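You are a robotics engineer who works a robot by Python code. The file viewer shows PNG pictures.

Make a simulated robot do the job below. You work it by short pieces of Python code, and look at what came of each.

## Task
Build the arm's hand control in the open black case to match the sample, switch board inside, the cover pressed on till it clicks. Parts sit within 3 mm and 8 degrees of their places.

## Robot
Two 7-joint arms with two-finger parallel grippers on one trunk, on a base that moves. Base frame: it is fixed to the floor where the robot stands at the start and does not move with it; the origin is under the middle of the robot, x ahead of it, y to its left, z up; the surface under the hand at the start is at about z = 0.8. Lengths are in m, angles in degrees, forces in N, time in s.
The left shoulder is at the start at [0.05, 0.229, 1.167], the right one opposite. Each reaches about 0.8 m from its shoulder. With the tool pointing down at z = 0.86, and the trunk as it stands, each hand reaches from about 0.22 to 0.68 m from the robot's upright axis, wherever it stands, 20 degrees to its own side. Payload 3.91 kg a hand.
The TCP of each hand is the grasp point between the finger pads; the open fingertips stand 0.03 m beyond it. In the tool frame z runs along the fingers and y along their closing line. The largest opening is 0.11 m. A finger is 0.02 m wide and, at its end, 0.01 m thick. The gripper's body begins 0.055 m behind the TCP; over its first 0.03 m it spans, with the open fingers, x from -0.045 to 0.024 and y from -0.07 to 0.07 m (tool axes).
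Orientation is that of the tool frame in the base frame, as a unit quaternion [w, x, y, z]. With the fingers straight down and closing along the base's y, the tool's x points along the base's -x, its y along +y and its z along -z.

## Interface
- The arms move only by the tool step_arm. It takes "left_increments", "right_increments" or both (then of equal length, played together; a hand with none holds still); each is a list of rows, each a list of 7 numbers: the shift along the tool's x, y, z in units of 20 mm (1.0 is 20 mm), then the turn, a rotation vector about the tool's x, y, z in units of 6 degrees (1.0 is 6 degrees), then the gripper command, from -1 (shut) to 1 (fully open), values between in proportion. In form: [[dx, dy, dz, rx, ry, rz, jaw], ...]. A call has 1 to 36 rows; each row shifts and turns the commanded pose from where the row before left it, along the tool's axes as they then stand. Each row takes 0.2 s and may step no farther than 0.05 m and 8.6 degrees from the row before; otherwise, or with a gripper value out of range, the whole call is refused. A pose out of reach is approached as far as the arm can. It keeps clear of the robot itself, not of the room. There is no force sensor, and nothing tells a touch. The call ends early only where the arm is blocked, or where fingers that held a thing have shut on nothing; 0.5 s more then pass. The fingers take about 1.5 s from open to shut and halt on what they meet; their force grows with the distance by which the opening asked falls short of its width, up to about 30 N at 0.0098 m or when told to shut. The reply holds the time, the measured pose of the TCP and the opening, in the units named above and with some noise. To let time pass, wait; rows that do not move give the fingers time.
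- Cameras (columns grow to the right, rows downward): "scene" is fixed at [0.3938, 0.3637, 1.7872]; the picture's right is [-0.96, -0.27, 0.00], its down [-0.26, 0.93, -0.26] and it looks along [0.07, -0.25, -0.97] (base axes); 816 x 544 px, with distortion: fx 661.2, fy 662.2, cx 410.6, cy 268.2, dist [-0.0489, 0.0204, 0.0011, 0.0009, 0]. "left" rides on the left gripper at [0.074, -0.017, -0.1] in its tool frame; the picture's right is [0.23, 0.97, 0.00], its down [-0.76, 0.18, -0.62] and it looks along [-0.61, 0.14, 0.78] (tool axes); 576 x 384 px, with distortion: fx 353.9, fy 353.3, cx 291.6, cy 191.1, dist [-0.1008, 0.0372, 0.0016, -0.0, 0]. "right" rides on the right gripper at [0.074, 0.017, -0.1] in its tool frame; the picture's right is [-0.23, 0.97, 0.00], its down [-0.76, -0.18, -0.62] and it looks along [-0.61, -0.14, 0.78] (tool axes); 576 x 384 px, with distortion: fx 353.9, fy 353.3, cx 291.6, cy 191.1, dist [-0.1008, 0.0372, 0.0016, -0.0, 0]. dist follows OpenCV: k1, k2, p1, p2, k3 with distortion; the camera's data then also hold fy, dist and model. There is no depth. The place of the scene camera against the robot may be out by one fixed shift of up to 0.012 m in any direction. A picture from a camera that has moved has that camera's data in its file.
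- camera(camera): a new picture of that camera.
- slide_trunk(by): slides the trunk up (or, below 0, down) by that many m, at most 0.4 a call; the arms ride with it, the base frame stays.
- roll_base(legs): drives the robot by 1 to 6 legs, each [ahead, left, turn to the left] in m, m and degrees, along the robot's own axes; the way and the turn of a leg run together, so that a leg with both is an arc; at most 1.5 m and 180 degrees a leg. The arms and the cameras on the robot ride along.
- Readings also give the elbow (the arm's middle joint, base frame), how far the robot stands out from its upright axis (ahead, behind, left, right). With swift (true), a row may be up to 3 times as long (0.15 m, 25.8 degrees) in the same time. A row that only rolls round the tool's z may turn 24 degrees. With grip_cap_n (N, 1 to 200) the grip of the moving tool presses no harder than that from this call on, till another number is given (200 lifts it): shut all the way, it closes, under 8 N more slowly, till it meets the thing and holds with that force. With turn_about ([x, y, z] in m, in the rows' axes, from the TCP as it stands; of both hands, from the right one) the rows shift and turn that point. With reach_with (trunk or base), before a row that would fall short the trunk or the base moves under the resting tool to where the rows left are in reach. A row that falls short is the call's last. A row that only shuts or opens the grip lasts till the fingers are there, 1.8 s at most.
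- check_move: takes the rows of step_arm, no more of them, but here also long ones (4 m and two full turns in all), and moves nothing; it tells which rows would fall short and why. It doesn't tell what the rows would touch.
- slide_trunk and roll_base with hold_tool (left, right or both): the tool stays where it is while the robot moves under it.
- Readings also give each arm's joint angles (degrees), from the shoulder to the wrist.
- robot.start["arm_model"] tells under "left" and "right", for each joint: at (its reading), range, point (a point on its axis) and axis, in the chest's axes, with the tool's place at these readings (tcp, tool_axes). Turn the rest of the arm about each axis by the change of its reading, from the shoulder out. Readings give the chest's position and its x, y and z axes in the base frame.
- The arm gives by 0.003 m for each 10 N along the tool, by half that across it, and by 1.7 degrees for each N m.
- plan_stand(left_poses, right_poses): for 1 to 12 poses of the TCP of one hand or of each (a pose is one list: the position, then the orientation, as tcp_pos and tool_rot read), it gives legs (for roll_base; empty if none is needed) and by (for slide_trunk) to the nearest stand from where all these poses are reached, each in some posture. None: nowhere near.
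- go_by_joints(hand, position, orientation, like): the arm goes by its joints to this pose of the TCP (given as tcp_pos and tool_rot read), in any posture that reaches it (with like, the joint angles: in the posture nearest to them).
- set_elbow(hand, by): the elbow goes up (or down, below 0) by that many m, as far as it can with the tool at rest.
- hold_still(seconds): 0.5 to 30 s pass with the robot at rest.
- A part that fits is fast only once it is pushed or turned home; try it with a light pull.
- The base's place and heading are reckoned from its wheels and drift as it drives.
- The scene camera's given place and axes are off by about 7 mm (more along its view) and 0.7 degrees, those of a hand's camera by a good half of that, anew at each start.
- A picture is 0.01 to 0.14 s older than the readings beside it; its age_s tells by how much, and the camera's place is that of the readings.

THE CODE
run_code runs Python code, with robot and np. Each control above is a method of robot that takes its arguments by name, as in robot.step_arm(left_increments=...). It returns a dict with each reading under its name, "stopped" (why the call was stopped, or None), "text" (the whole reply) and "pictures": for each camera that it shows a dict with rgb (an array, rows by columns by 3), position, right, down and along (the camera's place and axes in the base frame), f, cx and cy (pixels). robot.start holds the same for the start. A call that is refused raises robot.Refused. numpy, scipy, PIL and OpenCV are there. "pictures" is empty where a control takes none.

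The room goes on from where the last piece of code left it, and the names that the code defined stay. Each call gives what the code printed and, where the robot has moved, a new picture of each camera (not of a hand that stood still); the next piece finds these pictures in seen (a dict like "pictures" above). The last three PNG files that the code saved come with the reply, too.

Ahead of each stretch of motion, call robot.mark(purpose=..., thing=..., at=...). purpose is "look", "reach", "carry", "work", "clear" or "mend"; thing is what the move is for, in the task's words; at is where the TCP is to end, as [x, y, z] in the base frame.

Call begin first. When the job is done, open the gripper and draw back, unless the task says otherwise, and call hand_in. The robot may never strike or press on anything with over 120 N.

Request:
begin()

```text
The code runs in /workdir/runs/start0.
clock: 0.0
left_tcp_pos: [0.3249, 0.2603, 1.1328]
left_tool_rot: [0.0, -0.001, 1.0, 0.0]
left_gripper_width: 0.1101
left_joint angles: [-15.8, 125.0, 36.6, 125.0, -53.1, 83.7, -131.0]
left_elbow: [0.116, 0.4788, 1.3434]
right_tcp_pos: [0.4713, -0.0935, 1.1434]
right_tool_rot: [0.0, 0.001, 1.0, -0.001]
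right_gripper_width: 0.1101
right_joint angles: [109.3, 25.7, -87.0, 86.4, -73.0, 102.1, -116.9]
right_elbow: [0.3198, -0.3444, 1.2646]
trunk travel left (down, up): [-0.387, 0.116]
robot x, y, heading: [0.0037, 0.0006, -0.1]
stands out: [0.517, 0.295, 0.549, 0.407]
chest position: [-0.0, -0.0004, 1.1676]
chest axes: [[1.0, 0.0, 0.0], [0.0, 1.0, 0.0], [0.0, 0.0, 1.0]]
at 0 s; pictures: scene, right, left
```

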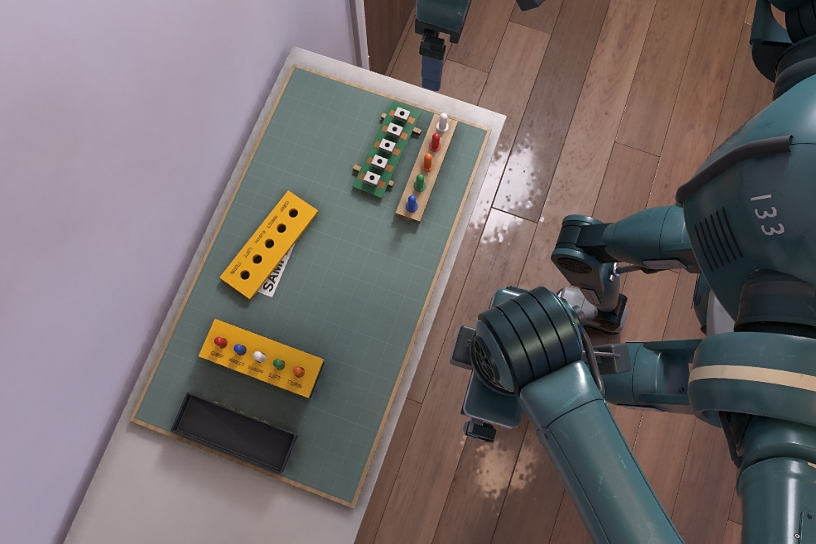

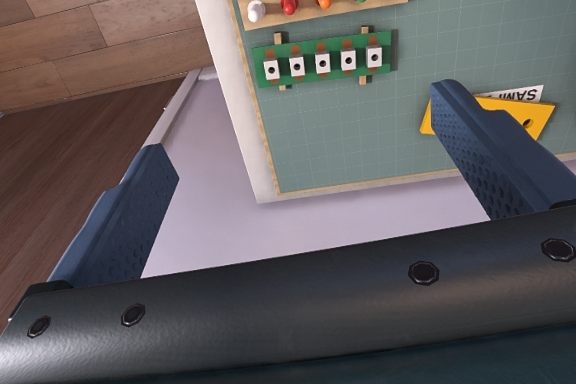

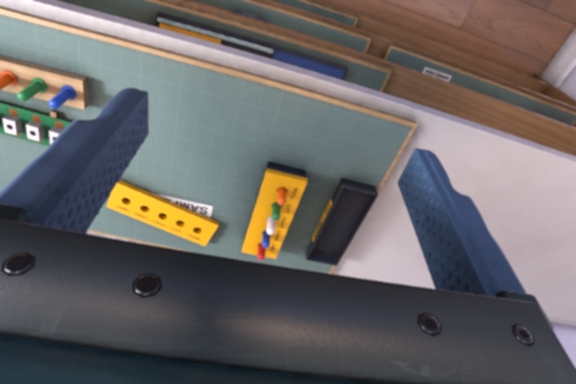

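```python
from PIL import Image
import cv2, os
print(os.getcwd())
print(robot.start.keys())
for k,v in robot.start.items():
    if k not in('pictures','text'): print(k, v)
P=robot.start['pictures']
for k,p in P.items():
    print(k,{a:b for a,b in p.items() if a!='rgb'})
def crop(p,box,s,name):
    im=Image.fromarray(p['rgb'] if isinstance(p,dict) else p).crop(box)
    im=im.resize((int(im.width*s),int(im.height*s)),Image.BICUBIC); im.save(name)
crop(P['scene'],(330,85,490,235),6,'a.png')
crop(P['scene'],(160,300,340,490),5,'b.png')
crop(P['scene'],(200,180,340,310),6,'c.png')
```

```text
/workdir/runs/start0
dict_keys(['stopped', 'text', 'clock', 'left_tcp_pos', 'left_tool_rot', 'left_gripper_width', 'left_joint angles', 'left_elbow', 'right_tcp_pos', 'right_tool_rot', 'right_gripper_width', 'right_joint angles', 'right_elbow', 'trunk travel left (down, up)', 'robot x, y, heading', 'stands out', 'chest position', 'chest axes', 'pictures', 'arm_model'])
stopped None
clock 0.0
left_tcp_pos [0.3249, 0.2603, 1.1328]
left_tool_rot [0.0, -0.001, 1.0, 0.0]
left_gripper_width 0.1101
left_joint angles [-15.8, 125.0, 36.6, 125.0, -53.1, 83.7, -131.0]
left_elbow [0.116, 0.4788, 1.3434]
right_tcp_pos [0.4713, -0.0935, 1.1434]
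right_tool_rot [0.0, 0.001, 1.0, -0.001]
right_gripper_width 0.1101
right_joint angles [109.3, 25.7, -87.0, 86.4, -73.0, 102.1, -116.9]
right_elbow [0.3198, -0.3444, 1.2646]
trunk travel left (down, up) [-0.387, 0.116]
robot x, y, heading [0.0037, 0.0006, -0.1]
stands out [0.517, 0.295, 0.549, 0.407]
chest position [-0.0, -0.0004, 1.1676]
chest axes [[1.0, 0.0, 0.0], [0.0, 1.0, 0.0], [0.0, 0.0, 1.0]]
arm_model {'left': {'at': [-15.76, 125.04, 36.61, 124.98, -53.08, 83.66, -131.0], 'range': [[-66.0, 170.0], [-23.0, 147.0], [-147.0, 147.0], [2.0, 144.0], [-164.0, 164.0], [-115.0, 115.0], [-172.0, 172.0]], 'point': [[0.05, 0.1646, 0.0], [0.05, 0.229, 0.0], [0.0645, 0.3051, 0.0514], [0.1164, 0.476, 0.1763], [0.192, 0.4135, 0.1777], [0.325, 0.2605, 0.1552], [0.325, 0.2605, 0.1002]], 'axis': [[0.0, -1.0, 0.0], [0.9624, 0.0, -0.2716], [-0.1559, -0.8188, -0.5525], [0.3955, 0.4608, -0.7945], [-0.6522, 0.7499, 0.1104], [0.7546, 0.6562, 0.0001], [-0.0001, 0.0, 1.0]], 'slides': [False, False, False, False, False, False, False], 'tcp': [0.3251, 0.2605, -0.0348], 'tool_axes': [[-1.0, -0.0002, -0.0001], [-0.0002, 1.0, 0.0], [0.0001, 0.0, -1.0]]}, 'right': {'at': [109.32, 25.67, -87.04, 86.41, -73.0, 102.09, -116.9], 'range': [[-66.0, 170.0], [-23.0, 147.0], [-147.0, 147.0], [2.0, 144.0], [-164.0, 164.0], [-115.0, 115.0], [-172.0, 172.0]], 'point': [[0.05, -0.1646, 0.0], [0.05, -0.229, 0.0], [0.1291, -0.2693, 0.0277], [0.3215, -0.3453, 0.0963], [0.3806, -0.2714, 0.1222], [0.4711, -0.0937, 0.1651], [0.4711, -0.0936, 0.1101]], 'axis': [[0.0, -1.0, 0.0], [0.3309, 0.0, -0.9437], [0.8506, -0.4331, 0.2983], [-0.3516, -0.0466, 0.935], [0.4436, 0.8712, 0.2103], [-0.8911, 0.4537, 0.0001], [0.0003, 0.0008, -1.0]], 'slides': [False, False, False, False, False, False, False], 'tcp': [0.4711, -0.0935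, -0.0249], 'tool_axes': [[-1.0, 0.0014, -0.0003], [0.0014, 1.0, 0.0008], [0.0003, 0.0008, -1.0]]}}
scene {'position': array([0.3938, 0.3637, 1.7872]), 'right': array([-0.9627, -0.2706,  0.    ]), 'down': array([-0.2613,  0.9295, -0.2603]), 'along': array([ 0.0704, -0.2506, -0.9655]), 'f': 661.2, 'cx': 410.6, 'cy': 268.2, 'fy': 662.2, 'dist': array([-0.0489,  0.0204,  0.0011,  0.0009,  0.    ]), 'model': 'radial', 'age_s': 0.08}
right {'position': array([ 0.3978, -0.0773,  1.2424]), 'right': array([ 2.294e-01,  9.733e-01, -8.000e-04]), 'down': array([ 0.7615, -0.179 ,  0.6231]), 'along': array([ 0.6063, -0.1435, -0.7822]), 'f': 353.9, 'cx': 291.6, 'cy': 191.1, 'fy': 353.3, 'dist': array([-0.1008,  0.0372,  0.0016, -0.    ,  0.    ]), 'model': 'radial', 'age_s': 0.073}
left {'position': array([0.2508, 0.2434, 1.2332]), 'right': array([-0.2273,  0.9738,  0.0012]), 'down': array([0.7624, 0.1773, 0.6224]), 'along': array([ 0.6058,  0.1424, -0.7828]), 'f': 353.9, 'cx': 291.6, 'cy': 191.1, 'fy': 353.3, 'dist': array([-0.1008,  0.0372,  0.0016, -0.    ,  0.    ]), 'model': 'radial', 'age_s': 0.076}
at 0 s; pictures: a.png, b.png, c.png
```

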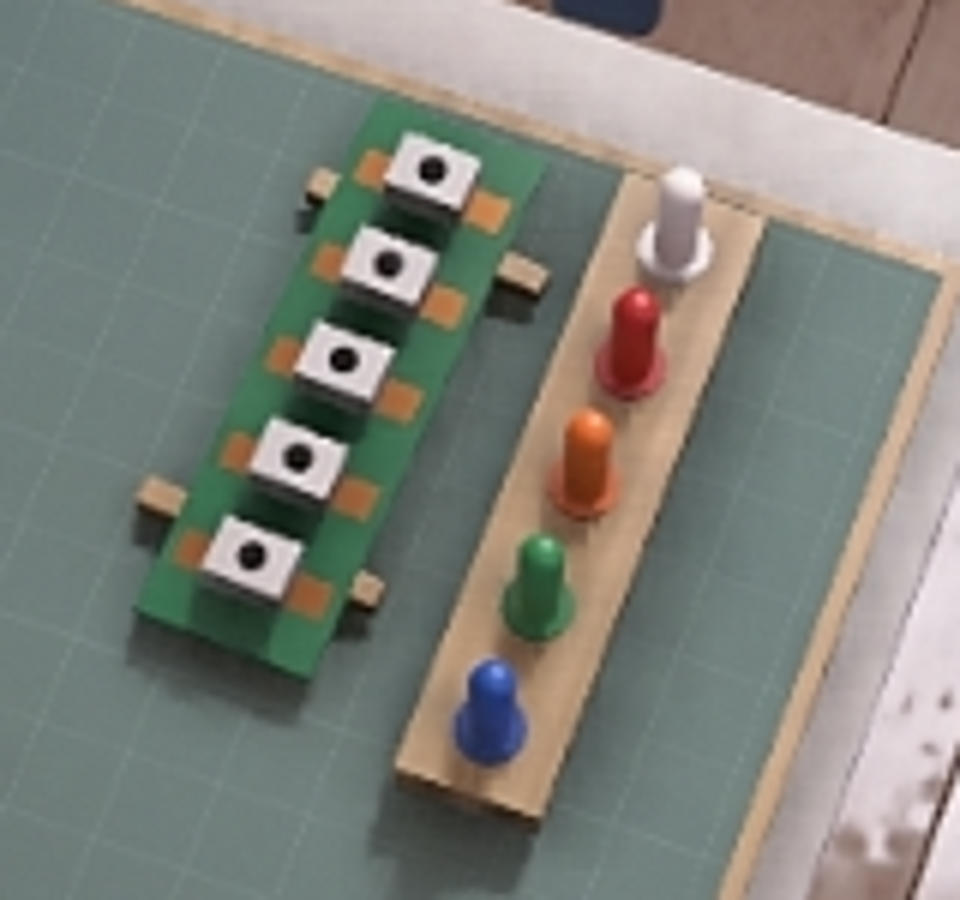

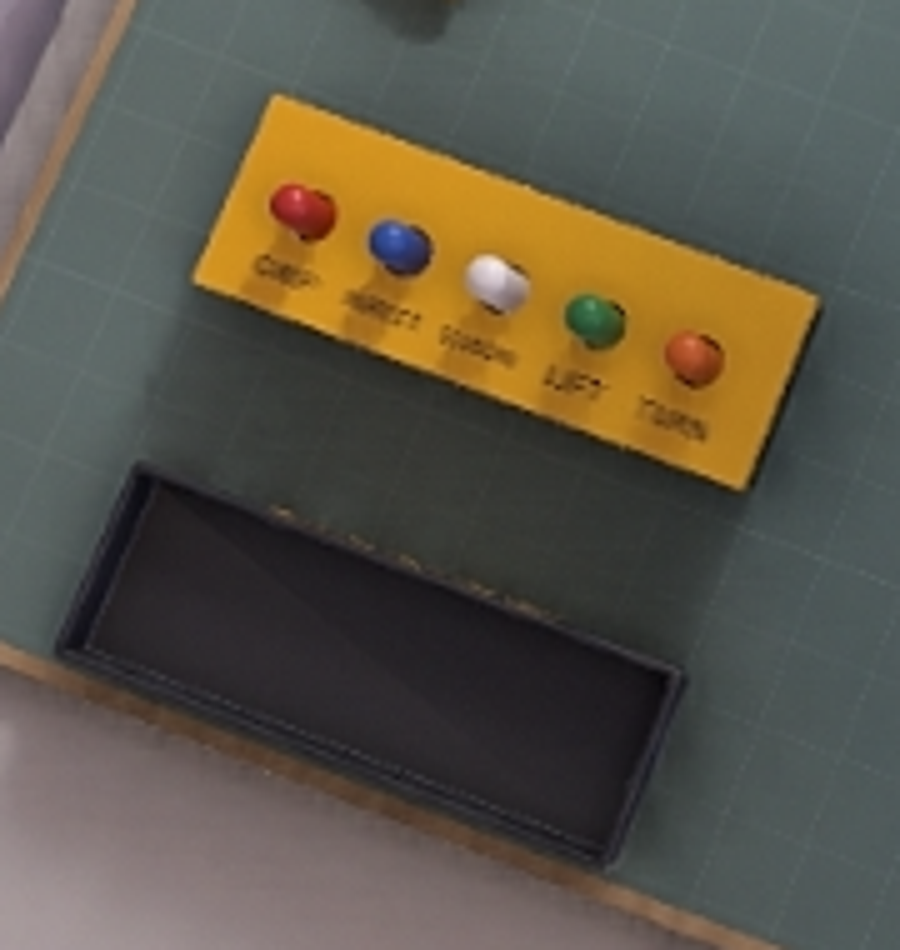

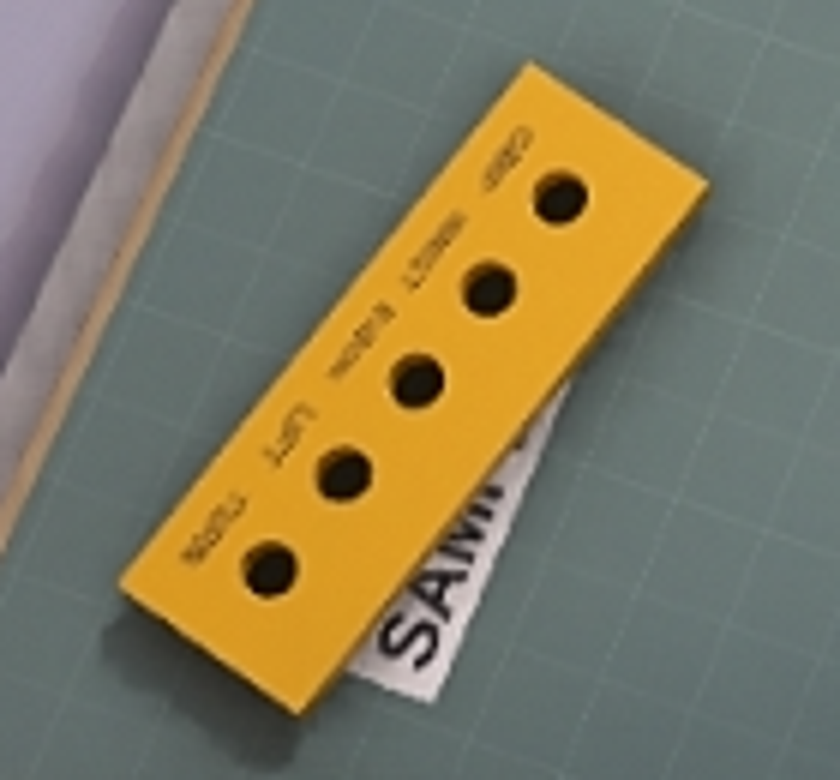

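```python
crop(P['left'],(220,140,400,290),6,'a.png')
crop(P['right'],(230,0,420,110),6,'b.png')
crop(P['left'],(0,40,240,260),4,'c.png')
```

```text
at 0 s; pictures: a.png, b.png, c.png
```

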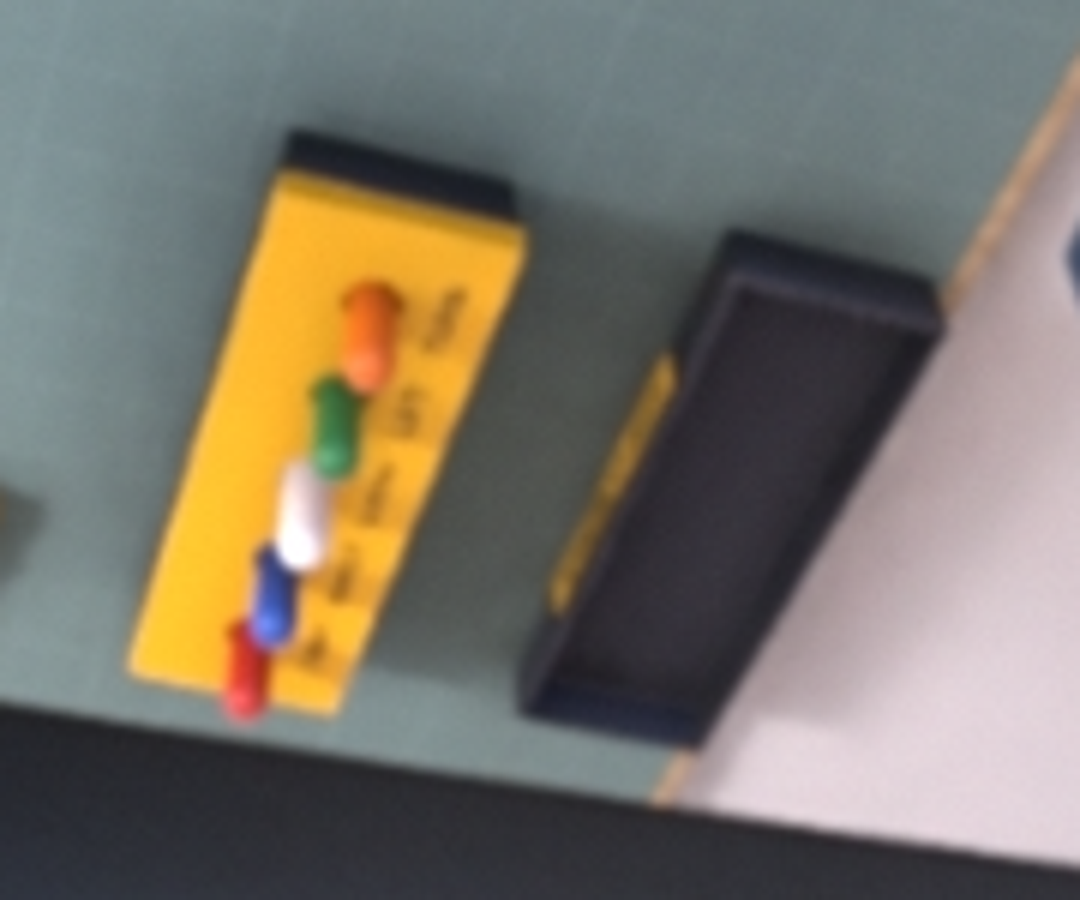

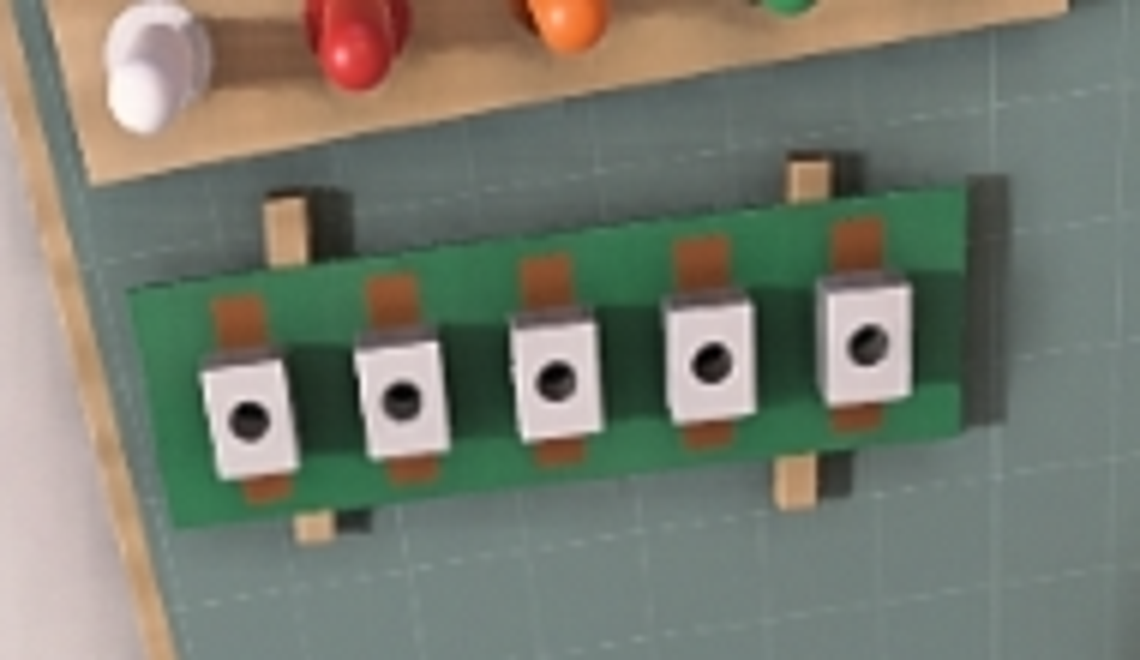

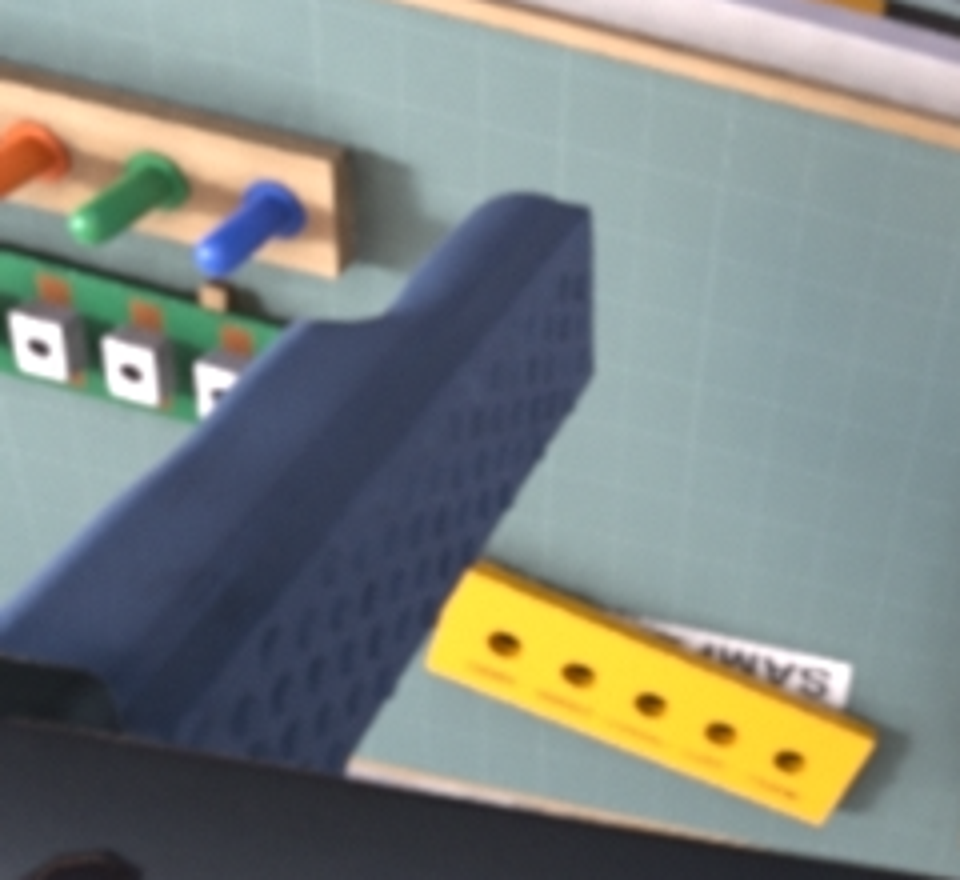

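```python
from scipy.spatial.transform import Rotation as Rot
from scipy.optimize import least_squares
np.set_printoptions(precision=4,suppress=True,linewidth=150)
def K(p): return np.array([[p['f'],0,p['cx']],[0,p.get('fy',p['f']),p['cy']],[0,0,1.]])
def Rc(p):
    M=np.array([p['right'],p['down'],p['along']],float).T
    u,s,vt=np.linalg.svd(M); return u@vt
def ray(p,uv):
    n=cv2.undistortPointsIter(np.array([[uv]],float),K(p),np.array(p['dist'],float),None,None,(3,50,1e-10))[0,0]
    d=Rc(p)@np.array([n[0],n[1],1.]); return np.array(p['position'],float),d/np.linalg.norm(d)
def onz(p,uv,z):
    o,d=ray(p,uv); return o+d*(z-o[2])/d[2]
def proj(p,X):
    X=np.atleast_2d(np.array(X,float)); c=(X-p['position'])@Rc(p)
    x=c[:,0]/c[:,2]; y=c[:,1]/c[:,2]; k1,k2,p1,p2,k3=p['dist']; r2=x*x+y*y
    f=1+k1*r2+k2*r2**2+k3*r2**3
    xd=x*f+2*p1*x*y+p2*(r2+2*x*x); yd=y*f+p1*(r2+2*y*y)+2*p2*x*y
    return np.c_[p['f']*xd+p['cx'],p.get('fy',p['f'])*yd+p['cy']]
def tri(obs):
    A=np.zeros((3,3));b=np.zeros(3);rs=[]
    for p,uv in obs:
        o,d=ray(p,uv);M=np.eye(3)-np.outer(d,d);A+=M;b+=M@o;rs.append((o,M))
    X=np.linalg.solve(A,b); return X,np.array([np.linalg.norm(M@(X-o)) for o,M in rs])
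def cp(box,s,u,v): return (box[0]+(u+.5)/s-.5,box[1]+(v+.5)/s-.5)
S0,L0,R0=P['scene'],P['left'],P['right']
sa=lambda u,v:cp((330,85),6,u,v); sb=lambda u,v:cp((160,300),5,u,v); sc=lambda u,v:cp((200,180),6,u,v)
la=lambda u,v:cp((220,140),6,u,v); rb=lambda u,v:cp((230,0),6,u,v); lc=lambda u,v:cp((0,40),4,u,v)
print('switches')
for s,r in zip([(432,170),(388,264),(343,359),(298,457),(252,555)],[(249,420),(402,400),(556,382),(712,363),(868,345)]):
    print(tri([(S0,sa(*s)),(R0,rb(*r))]))
print(tri([(S0,sa(343,359)),(L0,lc(39,347))]),tri([(R0,rb(556,382)),(L0,lc(39,347))]))
print(tri([(S0,sa(298,457)),(L0,lc(131,372))]),tri([(R0,rb(712,363)),(L0,lc(131,372))]))
print('board corners')
for s,r in zip([(381,96),(549,158),(308,679),(135,609)],[(175,528),(128,290),(967,183),(960,435)]):
    print(tri([(S0,sa(*s)),(R0,rb(*r))]))
print('cover holes')
for s,l in zip([(560,198),(489,289),(417,381),(344,475),(270,570)],[(504,643),(577,673),(650,704),(720,733),(789,762)]):
    print(tri([(S0,sc(*s)),(L0,lc(*l))]))
print('cover corners')
for s,l in zip([(529,61),(710,183),(298,716),(118,586)],[(424,664),(470,568),(877,741),(822,826)]):
    print(tri([(S0,sc(*s)),(L0,lc(*l))]))
print('sample corners')
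for s,l in zip([(276,94),(821,298),(745,491),(192,281)],[(128,668),(277,190),(527,250),(335,716)]):
    print(tri([(S0,sb(*s)),(L0,la(*l))]))
print('case corners')
for s,l in zip([(137,461),(686,671),(610,868),(55,652)],[(520,712),(728,275),(946,322),(700,752)]):
    print(tri([(S0,sb(*s)),(L0,la(*l))]))
print('rack')
print(tri([(S0,sa(396,765)),(L0,lc(336,277)),]),tri([(S0,sa(541,816)),(L0,lc(334,157)),]),tri([(S0,sa(625,171)),(R0,rb(92,186)),]))
print('button tops')
print(tri([(S0,sa(684,185)),(R0,rb(140,98))]),tri([(S0,sa(638,307)),(R0,rb(356,55))]),tri([(S0,sa(590,430)),(R0,rb(570,18))]))
print(tri([(S0,sa(542,555)),(L0,lc(90,224))]),tri([(S0,sa(492,682)),(L0,lc(215,257))]))
print('mat', tri([(S0,(355,508)),(L0,(417,123))]), tri([(S0,(293,64)),(R0,(276,198))]))
```

```text
switches
(array([ 0.547 , -0.1404,  0.8024]), array([0.0053, 0.0053]))
(array([ 0.5496, -0.1079,  0.8061]), array([0.0058, 0.0058]))
(array([ 0.5525, -0.076 ,  0.8092]), array([0.0062, 0.0062]))
(array([ 0.5552, -0.0443,  0.8117]), array([0.0066, 0.0066]))
(array([ 0.558 , -0.0131,  0.814 ]), array([0.0071, 0.0071]))
(array([ 0.5554, -0.0839,  0.8107]), array([0.0059, 0.0059])) (array([ 0.539 , -0.074 ,  0.8309]), array([0.0002, 0.0002]))
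(array([ 0.5595, -0.0536,  0.8096]), array([0.0058, 0.0058])) (array([ 0.5417, -0.0439,  0.8318]), array([0.0002, 0.0002]))
board corners
(array([ 0.5698, -0.1645,  0.7912]), array([0.0045, 0.0045]))
(array([ 0.5181, -0.1591,  0.7909]), array([0.0055, 0.0055]))
(array([0.5347, 0.0118, 0.8022]), array([0.0079, 0.0079]))
(array([0.5856, 0.0059, 0.8025]), array([0.0071, 0.0071]))
cover holes
(array([0.6715, 0.0644, 0.794 ]), array([0.0038, 0.0038]))
(array([0.6821, 0.0937, 0.7931]), array([0.0036, 0.0036]))
(array([0.6922, 0.1238, 0.7937]), array([0.0029, 0.0029]))
(array([0.7025, 0.1536, 0.7937]), array([0.0026, 0.0026]))
(array([0.7125, 0.1837, 0.7944]), array([0.0021, 0.0021]))
cover corners
(array([0.6918, 0.0295, 0.7937]), array([0.0039, 0.0039]))
(array([0.6344, 0.0514, 0.794 ]), array([0.0021, 0.0021]))
(array([0.6933, 0.219 , 0.7921]), array([0.001, 0.001]))
(array([0.7485, 0.2   , 0.7964]), array([0.0009, 0.0009]))
sample corners
(array([0.7274, 0.2645, 0.8127]), array([0.001, 0.001]))
(array([0.5519, 0.2769, 0.8074]), array([0.0017, 0.0017]))
(array([0.5553, 0.3388, 0.8094]), array([0.0005, 0.0005]))
(array([0.7306, 0.3258, 0.8165]), array([0.0005, 0.0005]))
case corners
(array([0.7316, 0.3815, 0.8038]), array([0.0023, 0.0023]))
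(array([0.5571, 0.3927, 0.8017]), array([0.0009, 0.0009]))
(array([0.56  , 0.4523, 0.8016]), array([0.0026, 0.0026]))
(array([0.7343, 0.4396, 0.8067]), array([0.0024, 0.0024]))
rack
(array([0.5118, 0.0195, 0.7994]), array([0.0058, 0.0058])) (array([0.4714, 0.0204, 0.7926]), array([0.006, 0.006])) (array([ 0.4957, -0.159 ,  0.7951]), array([0.0059, 0.0059]))
button tops
(array([ 0.475 , -0.1386,  0.835 ]), array([0.006, 0.006])) (array([ 0.4767, -0.0989,  0.8392]), array([0.0064, 0.0064])) (array([ 0.4792, -0.0611,  0.8406]), array([0.0066, 0.0066]))
(array([ 0.485 , -0.0316,  0.8418]), array([0.0068, 0.0068])) (array([0.4886, 0.0049, 0.8406]), array([0.0066, 0.0066]))
mat (array([0.4444, 0.4728, 0.774 ]), array([0.0049, 0.0049])) (array([ 0.7595, -0.1901,  0.7876]), array([0.0008, 0.0008]))
at 0 s; pictures: none, as the robot has not moved
```

```python
crop(S0,(430,150,816,544),2.5,'a.png')
for uv in [(505,117),(357,540)]: print('table edge scene',onz(S0,uv,0.79))
for uv in [(70,3),(300,80),(570,153)]: print('table edge left',onz(L0,uv,0.80))
for z in (0.0,0.1,0.2,0.3,0.4): print(z,onz(S0,(553,255),z),onz(S0,(493,300),z),onz(S0,(600,325),z))
def quat(yaw,tilt=0):
    R=Rot.from_euler('z',yaw,degrees=True)*Rot.from_quat([0,1,0,0])*Rot.from_euler('y',tilt,degrees=True)
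    q=R.as_quat(); return [q[3],q[0],q[1],q[2]]
poses=[[0.54,-0.074,0.85]+quat(-95),[0.635,0.415,0.84]+quat(-4),[0.70,0.41,0.87]+quat(-4),[0.70,0.41,0.93]+quat(-4),[0.465,-0.14,0.86]+quat(-95),[0.475,0.005,0.86]+quat(-95),[0.68,0.124,0.83]+quat(71)]
print(robot.plan_stand(left_poses=poses))
for p in poses: print(p[:3],robot.plan_stand(left_poses=[p])['text'])
print(robot.plan_stand(right_poses=poses))
```

```text
table edge scene [ 0.3855 -0.1894  0.79  ]
table edge scene [0.4321 0.5084 0.79  ]
table edge left [0.3749 0.0128 0.8   ]
table edge left [0.4089 0.2917 0.8   ]
table edge left [0.418  0.7159 0.8   ]
0.0 [ 0.1481 -0.246   0.    ] [ 0.2802 -0.0743  0.    ] [-0.0199 -0.0858  0.    ]
0.1 [ 0.1618 -0.2119  0.1   ] [ 0.2866 -0.0498  0.1   ] [ 0.0032 -0.0606  0.1   ]
0.2 [ 0.1756 -0.1777  0.2   ] [ 0.2929 -0.0253  0.2   ] [ 0.0264 -0.0355  0.2   ]
0.3 [ 0.1893 -0.1436  0.3   ] [ 0.2993 -0.0008  0.3   ] [ 0.0495 -0.0103  0.3   ]
0.4 [ 0.2031 -0.1095  0.4   ] [0.3056 0.0237 0.4   ] [0.0727 0.0148 0.4   ]
{'stopped': None, 'text': 'legs: [[0.075, 0.075, 0.0], [0.0, 0.0, -30.0]]\nby: 0.0', 'legs': [[0.075, 0.075, 0.0], [0.0, 0.0, -30.0]], 'by': 0.0, 'pictures': {}}
[0.54, -0.074, 0.85] legs: [[0.075, -0.075, 0.0]]
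by: 0.0
[0.635, 0.415, 0.84] legs: [[0.075, 0.075, 0.0], [0.0, 0.0, -15.0]]
by: 0.0
[0.7, 0.41, 0.87] legs: [[0.075, 0.15, 0.0], [0.0, 0.0, -30.0]]
by: 0.0
[0.7, 0.41, 0.93] legs: [[0.075, 0.15, 0.0], [0.0, 0.0, -30.0]]
by: 0.0
[0.465, -0.14, 0.86] legs: [[0.075, -0.075, 0.0]]
by: 0.0
[0.475, 0.005, 0.86] legs: []
by: 0.0
[0.68, 0.124, 0.83] legs: [[0.075, 0.0, 0.0], [0.0, 0.0, -30.0]]
by: 0.0
{'stopped': None, 'text': 'legs: [[0.075, 0.225, 0.0], [0.0, 0.0, 60.0]]\nby: 0.0', 'legs': [[0.075, 0.225, 0.0], [0.0, 0.0, 60.0]], 'by': 0.0, 'pictures': {}}
at 0 s; pictures: scene, a.png
```

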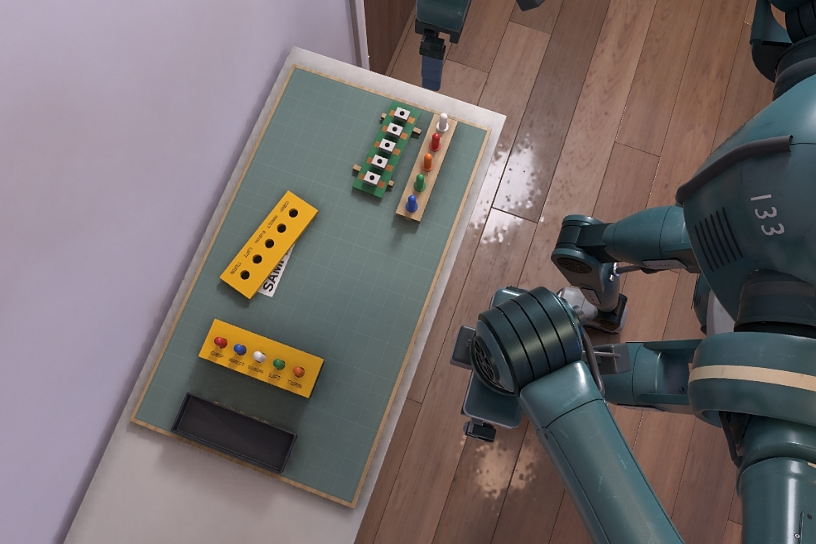

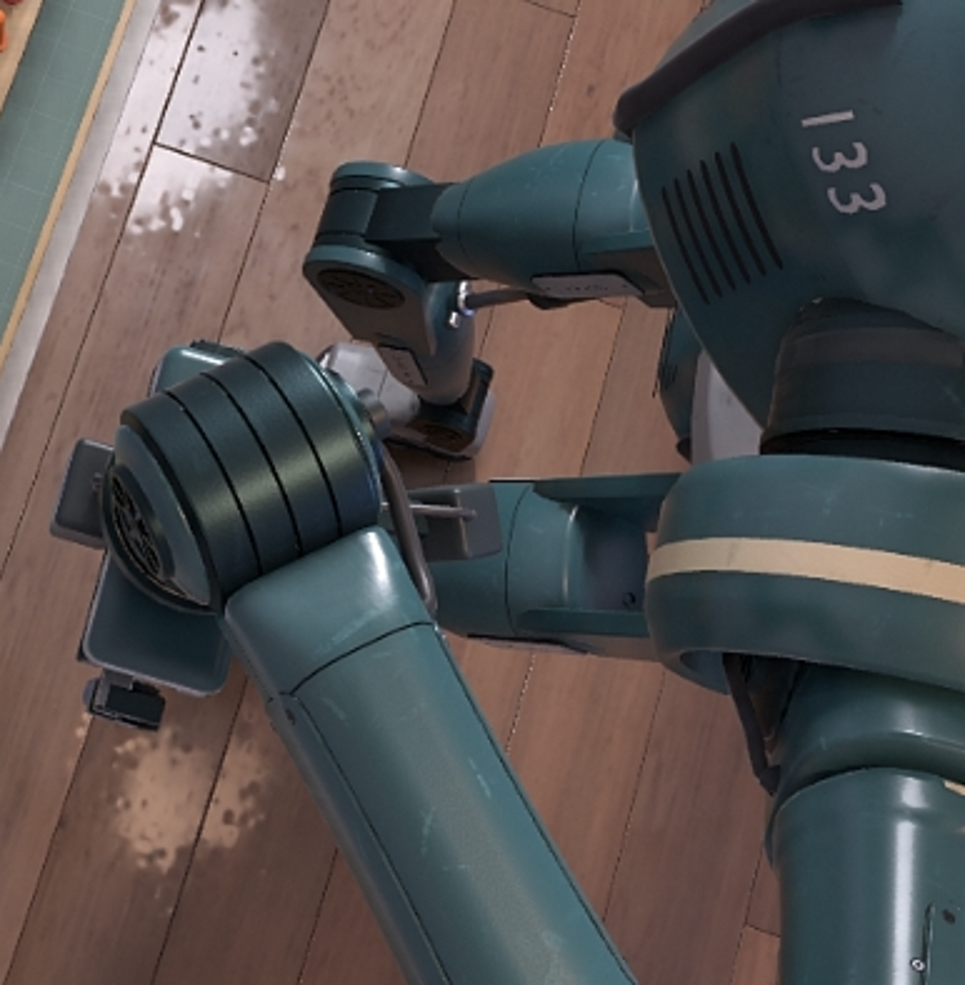

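```python
for uv in [(294,47),(180,290),(64,543)]: print('back edge scene',onz(S0,uv,0.80))
for uv in [(258,203),(455,175)]: print('back edge right',onz(R0,uv,0.80))
for uv in [(385,70),(415,15)]: print('door',onz(S0,uv,0.0))
for z in (1.23,1.25,1.27): print('cam housing',onz(S0,(630,358),z), onz(S0,(455,345),z))
AM=robot.start['arm_model']['left']
def fk(q,AM=AM):
    R=np.eye(3);t=np.zeros(3);pts=[]
    for i in range(7):
        a=np.array(AM['axis'][i]);a=a/np.linalg.norm(a);p=np.array(AM['point'][i])
        pts.append(R@p+t)
        Ri=Rot.from_rotvec(a*np.radians(q[i]-AM['at'][i])).as_matrix()
        t=t+R@(p-Ri@p);R=R@Ri
    return R@np.array(AM['tcp'])+t,R@np.array(AM['tool_axes']).T,pts
def Ry(yaw,tilt=0): return (Rot.from_euler('z',yaw,degrees=True)*Rot.from_quat([0,1,0,0])*Rot.from_euler('y',tilt,degrees=True)).as_matrix()
lo,hi=np.array(AM['range']).T
def ik(pos,yaw,base,q0,cz=1.1676):
    Rb=Rot.from_euler('z',base[2],degrees=True).as_matrix()
    p=Rb.T@(np.array(pos)-[base[0],base[1],cz]);Rt=Rb.T@Ry(yaw)
    def f(q):
        t,R,pts=fk(q);return np.r_[(t-p)*1000,Rot.from_matrix(R@Rt.T).as_rotvec()*300,((q-(lo+hi)/2)/(hi-lo))*1.0]
    r=least_squares(f,np.clip(q0,lo+1,hi-1),bounds=(lo,hi));t,R,pts=fk(r.x)
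    return r.x.round(0),round(np.linalg.norm(r.fun[:6]),1),(Rb@pts[3]+[base[0],base[1],cz]).round(2)
T=[([0.54,-0.074,0.85],85),([0.635,0.415,0.84],176),([0.70,0.41,0.88],176),([0.575,0.42,0.88],176),([0.465,-0.14,0.86],85),([0.475,0.005,0.86],85),([0.68,0.124,0.83],71),([0.68,0.124,0.83],251)]
for base in [(0.075,0.075,-30),(0.08,0.03,-25),(0.08,0.0,-20)]:
    print(base)
    for pos,yaw in T: print(pos,yaw,*ik(pos,yaw,base,np.array([40,70,36,90,-53,83,0.])))
```

```text
back edge scene [ 0.7645 -0.216   0.8   ]
back edge scene [0.799  0.2371 0.8   ]
back edge scene [0.8294 0.6267 0.8   ]
back edge right [ 0.7524 -0.218   0.8   ]
back edge right [0.7677 0.0992 0.8   ]
door [ 0.7697 -0.6833  0.    ]
door [ 0.7342 -0.8978  0.    ]
cam housing [0.2345 0.2444 1.23  ] [0.3801 0.2736 1.23  ]
cam housing [0.2402 0.2487 1.25  ] [0.3806 0.2769 1.25  ]
cam housing [0.246 0.253 1.27 ] [0.381  0.2801 1.27  ]
(0.075, 0.075, -30)
[0.54, -0.074, 0.85] 85 [  78.   28.  -96.   89. -101.   78.   -2.] 0.0 [0.54 0.22 1.11]
[0.635, 0.415, 0.84] 176 [ -31.   74.   21.   91. -104.   80.   21.] 0.0 [0.36 0.52 1.09]
[0.7, 0.41, 0.88] 176 [ 34.  84. -46.  76. -92.  77.  17.] 0.0 [0.42 0.49 1.14]
[0.575, 0.42, 0.88] 176 [ -41.   59.   45.  107. -112.   96.   21.] 0.0 [0.3  0.53 1.05]
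[0.465, -0.14, 0.86] 85 [  82.   14. -101.   88.  -98.   77.   10.] 0.0 [0.52 0.15 1.12]
[0.475, 0.005, 0.86] 85 [-66. 147.  40. 119. -88.  47.  12.] 32.1 [0.53 0.26 1.26]
[0.68, 0.124, 0.83] 71 [  65.   54.  -80.   82. -103.   78.  -51.] 0.0 [0.51 0.36 1.09]
[0.68, 0.124, 0.83] 251 [  61.   53.  -74.   82. -106.   80.  129.] 0.0 [0.51 0.36 1.08]
(0.08, 0.03, -25)
[0.54, -0.074, 0.85] 85 [  78.   29.  -97.   93. -102.   78.   -4.] 0.0 [0.53 0.22 1.11]
[0.635, 0.415, 0.84] 176 [ 23.  89. -47.  84. -89.  65.  16.] 0.0 [0.37 0.49 1.15]
[0.7, 0.41, 0.88] 176 [ 44.  78. -51.  69. -96.  81.  10.] 0.0 [0.41 0.46 1.12]
[0.575, 0.42, 0.88] 176 [ -37.   64.   39.  101. -110.   94.   15.] 0.0 [0.29 0.5  1.06]
[0.465, -0.14, 0.86] 85 [  82.   15. -101.   93.  -99.   77.   10.] 0.0 [0.52 0.15 1.12]
[0.475, 0.005, 0.86] 85 [  70.   43.  -90.  118. -109.   84.    5.] 0.0 [0.51 0.3  1.09]
[0.68, 0.124, 0.83] 71 [  66.   52.  -81.   81. -103.   78.  -55.] 0.0 [0.49 0.35 1.09]
[0.68, 0.124, 0.83] 251 [  62.   52.  -75.   81. -105.   80.  124.] 0.0 [0.49 0.35 1.08]
(0.08, 0.0, -20)
[0.54, -0.074, 0.85] 85 [  78.   27.  -97.   93. -101.   78.   -7.] 0.0 [0.51 0.22 1.11]
[0.635, 0.415, 0.84] 176 [ 35.  81. -51.  78. -94.  73.  10.] 0.0 [0.35 0.47 1.12]
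[0.7, 0.41, 0.88] 176 [ 56.  70. -59.  61. -99.  83.   4.] 0.0 [0.4  0.43 1.11]
[0.575, 0.42, 0.88] 176 [ 17.  99. -44.  95. -83.  63.  15.] 0.0 [0.31 0.49 1.2 ]
[0.465, -0.14, 0.86] 85 [  82.   14. -102.   95.  -99.   77.    7.] 0.0 [0.51 0.15 1.12]
[0.475, 0.005, 0.86] 85 [  71.   43.  -91.  117. -109.   84.    1.] 0.0 [0.49 0.3  1.09]
[0.68, 0.124, 0.83] 71 [  69.   48.  -84.   77. -102.   77.  -60.] 0.0 [0.47 0.33 1.09]
[0.68, 0.124, 0.83] 251 [  66.   48.  -79.   77. -104.   80.  120.] 0.0 [0.47 0.33 1.08]
at 0 s; pictures: none, as the robot has not moved
```

```python
import time,pickle
r=robot.camera(camera='left'); print(r.keys()); print(r['text'])
def snap(cam='left',n=4):
    ps=[robot.camera(camera=cam)['pictures'][cam] for i in range(n)]
    p=dict(ps[-1]); p['img']=np.mean([q['rgb'].astype(np.float32) for q in ps],0); p['rgb']=p['img'].round().astype(np.uint8)
    for k in('position','right','down','along'): p[k]=np.mean([q[k] for q in ps],0)
    p['sd']=np.std([q['position'] for q in ps],0); p['sda']=np.std([q['along'] for q in ps],0); p['cam']=cam
    return p
V={}
V['S0']=snap('scene',6);V['L0']=snap('left',6);V['R0']=snap('right',6)
for k,p in V.items(): print(k,p['position'],p['sd'],p['sda'])
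def gam(p,g=0.55): return (255*(p['img']/255)**g).astype(np.uint8)
crop(gam(V['L0']),(220,140,400,290),6,'a.png')
crop(gam(V['S0']),(160,300,340,490),6,'b.png')
```

```text
dict_keys(['stopped', 'text', 'taken', 'pictures'])
taken
S0 [0.3938 0.3637 1.7872] [0. 0. 0.] [0. 0. 0.]
L0 [0.2508 0.2434 1.2332] [0. 0. 0.] [0. 0. 0.]
R0 [ 0.3978 -0.0773  1.2424] [0. 0. 0.] [0. 0. 0.]
at 0 s; pictures: a.png, b.png
```

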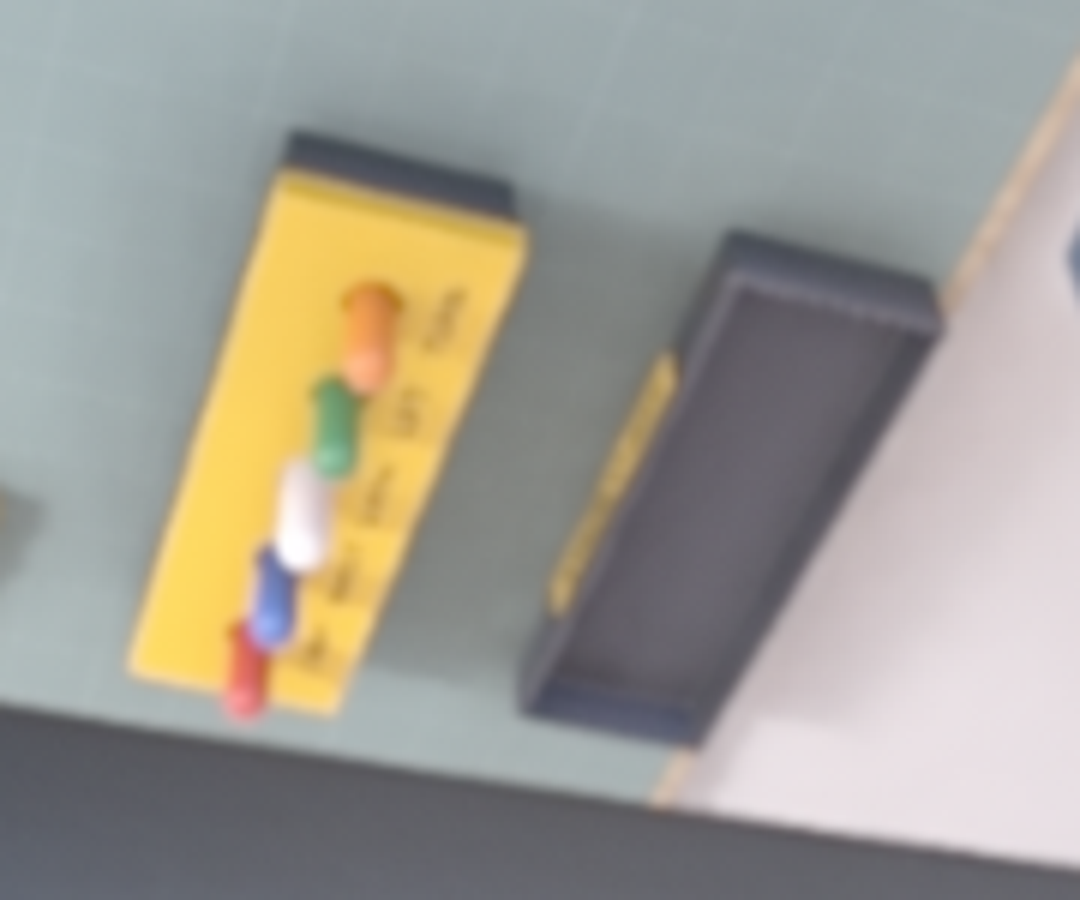

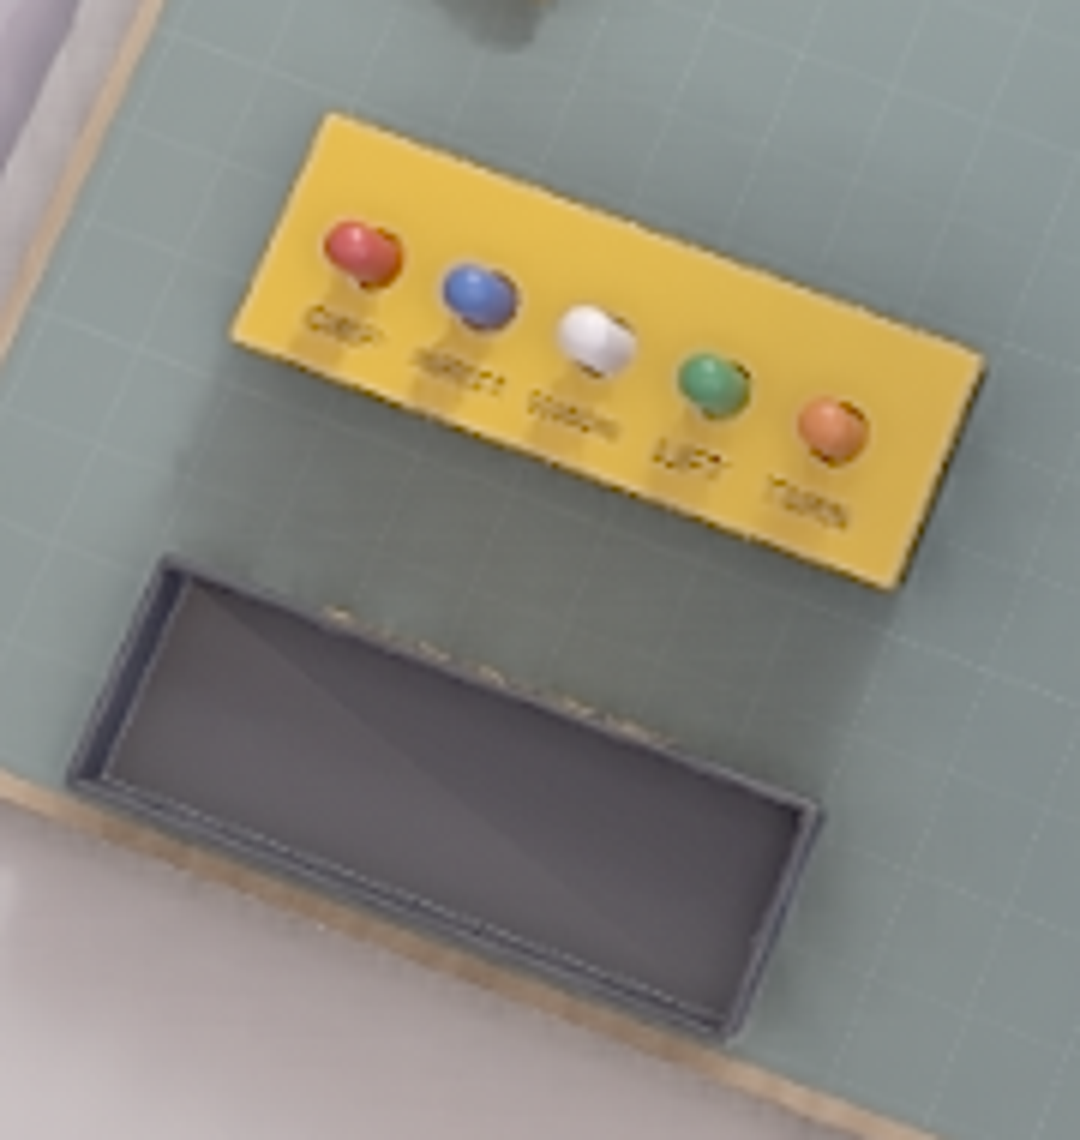

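```python
for uv in [(545,80),(576,35),(576,0),(400,0),(330,0),(450,45)]: print('floor left',uv,onz(L0,uv,0.0))
for uv in [(360,543),(600,543),(720,543)]: print('floor scene',uv,onz(S0,uv,0.0))
AM=robot.start['arm_model']['right']; lo,hi=np.array(AM['range']).T
def ik(pos,yaw,base,q0,cz=1.1676):
    Rb=Rot.from_euler('z',base[2],degrees=True).as_matrix()
    p=Rb.T@(np.array(pos)-[base[0],base[1],cz]);Rt=Rb.T@Ry(yaw)
    def f(q):
        t,R,pts=fk(q,AM);return np.r_[(t-p)*1000,Rot.from_matrix(R@Rt.T).as_rotvec()*300,((q-(lo+hi)/2)/(hi-lo))*3.0]
    r=least_squares(f,np.clip(q0,lo+1,hi-1),bounds=(lo,hi));t,R,pts=fk(r.x,AM)
    return r.x.round(0),round(np.linalg.norm(r.fun[:6]),1),(Rb@pts[3]+[base[0],base[1],cz]).round(2)
T=[([0.54,-0.074,0.85],-95),([0.635,0.415,0.84],-4),([0.70,0.41,0.88],-4),([0.70,0.41,0.95],-4),([0.575,0.42,0.88],-4),([0.465,-0.14,0.86],-95),([0.475,0.005,0.86],-95),([0.475,0.005,0.95],-95),([0.5,0.15,0.95],-60),([0.68,0.124,0.83],-109),([0.635,0.415,0.85],-184)]
for base in [(0.09,0.31,28),(0.08,0.33,25),(0.09,0.36,20)]:
    print(base)
    for pos,yaw in T: print(pos,yaw,*ik(pos,yaw,base,np.array([70,40,-80,90,-90,83,-60.])))
```

```text
floor left (545, 80) [0.4753 1.2648 0.    ]
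floor left (576, 35) [0.3074 1.2681 0.    ]
floor left (576, 0) [0.2145 1.1904 0.    ]
floor left (400, 0) [0.3646 0.6273 0.    ]
floor left (330, 0) [0.4195 0.4097 0.    ]
floor left (450, 45) [0.4539 0.8524 0.    ]
floor scene (360, 543) [0.453  0.6277 0.    ]
floor scene (600, 543) [-0.1339  0.4643  0.    ]
floor scene (720, 543) [-0.4313  0.3837  0.    ]
(0.09, 0.31, 28)
[0.54, -0.074, 0.85] -95 [ 15. 114. -65. 110. -78.  38. -60.] 0.0 [ 0.36 -0.14  1.27]
[0.635, 0.415, 0.84] -4 [  78.   30.  -96.   76.  -98.   76. -100.] 0.0 [0.55 0.14 1.11]
[0.7, 0.41, 0.88] -4 [  81.   27.  -94.   61.  -93.   80. -113.] 0.0 [0.55 0.16 1.12]
[0.7, 0.41, 0.95] -4 [  88.   28.  -92.   65.  -91.   87. -112.] 0.0 [0.55 0.15 1.16]
[0.575, 0.42, 0.88] -4 [ 81.  32. -95.  92. -98.  80. -87.] 0.0 [0.55 0.13 1.12]
[0.465, -0.14, 0.86] -95 [ 17. 124. -84. 113. -62.  25. -83.] 0.0 [ 0.33 -0.13  1.32]
[0.475, 0.005, 0.86] -95 [  17.  116.  -66.  131. -100.   39.  -31.] 0.0 [ 0.35 -0.13  1.29]
[0.475, 0.005, 0.95] -95 [ 29. 130. -62. 136. -80.  49. -45.] 0.0 [ 0.29 -0.13  1.33]
[0.5, 0.15, 0.95] -60 [ 29.  90. -35. 137. -95.  85. -45.] 0.0 [ 0.4  -0.13  1.17]
[0.68, 0.124, 0.83] -109 [  48.   69.  -63.   89. -104.   77.  -25.] 0.0 [ 0.46 -0.07  1.09]
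[0.635, 0.415, 0.85] -184 [  76.   30.  -92.   77. -100.   79.   80.] 0.0 [0.55 0.13 1.1 ]
(0.08, 0.33, 25)
[0.54, -0.074, 0.85] -95 [ 15. 109. -60. 104. -78.  44. -64.] 0.0 [ 0.34 -0.13  1.25]
[0.635, 0.415, 0.84] -4 [  78.   28.  -96.   73.  -97.   76. -104.] 0.0 [0.53 0.15 1.11]
[0.7, 0.41, 0.88] -4 [  82.   24.  -94.   57.  -92.   80. -118.] 0.0 [0.53 0.17 1.12]
[0.7, 0.41, 0.95] -4 [  88.   25.  -92.   60.  -90.   87. -116.] 0.0 [0.53 0.16 1.16]
[0.575, 0.42, 0.88] -4 [ 81.  31. -96.  90. -97.  80. -91.] 0.0 [0.53 0.13 1.12]
[0.465, -0.14, 0.86] -95 [ 18. 121. -79. 108. -63.  31. -84.] 0.0 [ 0.3  -0.12  1.3 ]
[0.475, 0.005, 0.86] -95 [ 17. 114. -62. 126. -96.  42. -37.] 0.0 [ 0.33 -0.13  1.27]
[0.475, 0.005, 0.95] -95 [ 28. 126. -58. 131. -79.  53. -48.] 0.0 [ 0.27 -0.12  1.32]
[0.5, 0.15, 0.95] -60 [ 33.  87. -38. 133. -95.  88. -50.] 0.0 [ 0.38 -0.12  1.15]
[0.68, 0.124, 0.83] -109 [  53.   66.  -67.   84. -103.   78.  -30.] 0.0 [ 0.45 -0.05  1.09]
[0.635, 0.415, 0.85] -184 [ 77.  28. -93.  74. -99.  78.  76.] 0.0 [0.53 0.14 1.1 ]
(0.09, 0.36, 20)
[0.54, -0.074, 0.85] -95 [ 15. 105. -55. 100. -80.  50. -67.] 0.0 [ 0.31 -0.13  1.23]
[0.635, 0.415, 0.84] -4 [  78.   26.  -97.   75.  -97.   75. -105.] 0.0 [0.52 0.15 1.11]
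[0.7, 0.41, 0.88] -4 [  82.   21.  -95.   58.  -92.   80. -119.] 0.0 [0.52 0.17 1.13]
[0.7, 0.41, 0.95] -4 [  89.   23.  -93.   61.  -89.   86. -118.] 0.0 [0.53 0.17 1.16]
[0.575, 0.42, 0.88] -4 [ 82.  29. -97.  92. -97.  80. -93.] 0.0 [0.52 0.13 1.13]
[0.465, -0.14, 0.86] -95 [ 18. 117. -74. 104. -65.  36. -87.] 0.0 [ 0.28 -0.12  1.29]
[0.475, 0.005, 0.86] -95 [ 16. 111. -58. 123. -94.  46. -44.] 0.0 [ 0.3  -0.12  1.26]
[0.475, 0.005, 0.95] -95 [ 27. 122. -54. 128. -79.  56. -52.] 0.0 [ 0.25 -0.11  1.31]
[0.5, 0.15, 0.95] -60 [ 37.  84. -41. 132. -96.  90. -55.] 0.0 [ 0.36 -0.11  1.14]
[0.68, 0.124, 0.83] -109 [  57.   62.  -70.   81. -103.   78.  -33.] 0.0 [ 0.44 -0.04  1.09]
[0.635, 0.415, 0.85] -184 [ 78.  26. -94.  76. -99.  78.  75.] 0.0 [0.52 0.15 1.1 ]
at 0 s; pictures: none, as the robot has not moved
```

```python
robot.mark(purpose='reach',thing='switch board (one stand that reaches the parts and the case)',at=[0.551,0.445,1.143])
r=robot.roll_base(legs=[[0.155,0.306,25.0]]); print(r['text']); ST=r
V['R1']=snap('right');V['S1']=snap('scene');V['L1']=snap('left')
crop(gam(V['R1'],0.7),(0,0,576,384),2,'a.png')
```

```text
clock: 3.4
left_tcp_pos: [0.2692, 0.7097, 1.1314]
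left_tool_rot: [0.0, -0.217, 0.976, 0.0]
left_gripper_width: 0.1101
left_joint angles: [-15.8, 125.0, 36.6, 125.0, -53.1, 83.7, -131.0]
left_elbow: [-0.0085, 0.8179, 1.3427]
right_tcp_pos: [0.5503, 0.4516, 1.1431]
right_tool_rot: [0.0, -0.217, 0.976, 0.001]
right_gripper_width: 0.1101
right_joint angles: [109.3, 25.7, -87.0, 86.4, -73.0, 102.1, -116.9]
right_elbow: [0.5216, 0.16, 1.2644]
trunk travel left (down, up): [-0.387, 0.116]
robot x, y, heading: [0.0816, 0.3354, 25.2]
stands out: [0.517, 0.295, 0.549, 0.408]
chest position: [0.0846, 0.3347, 1.1684]
chest axes: [[0.9053, 0.4247, 0.0002], [-0.4247, 0.9053, 0.0004], [0.0, -0.0004, 1.0]]
at 3 s; pictures: scene, right, left, a.png
```

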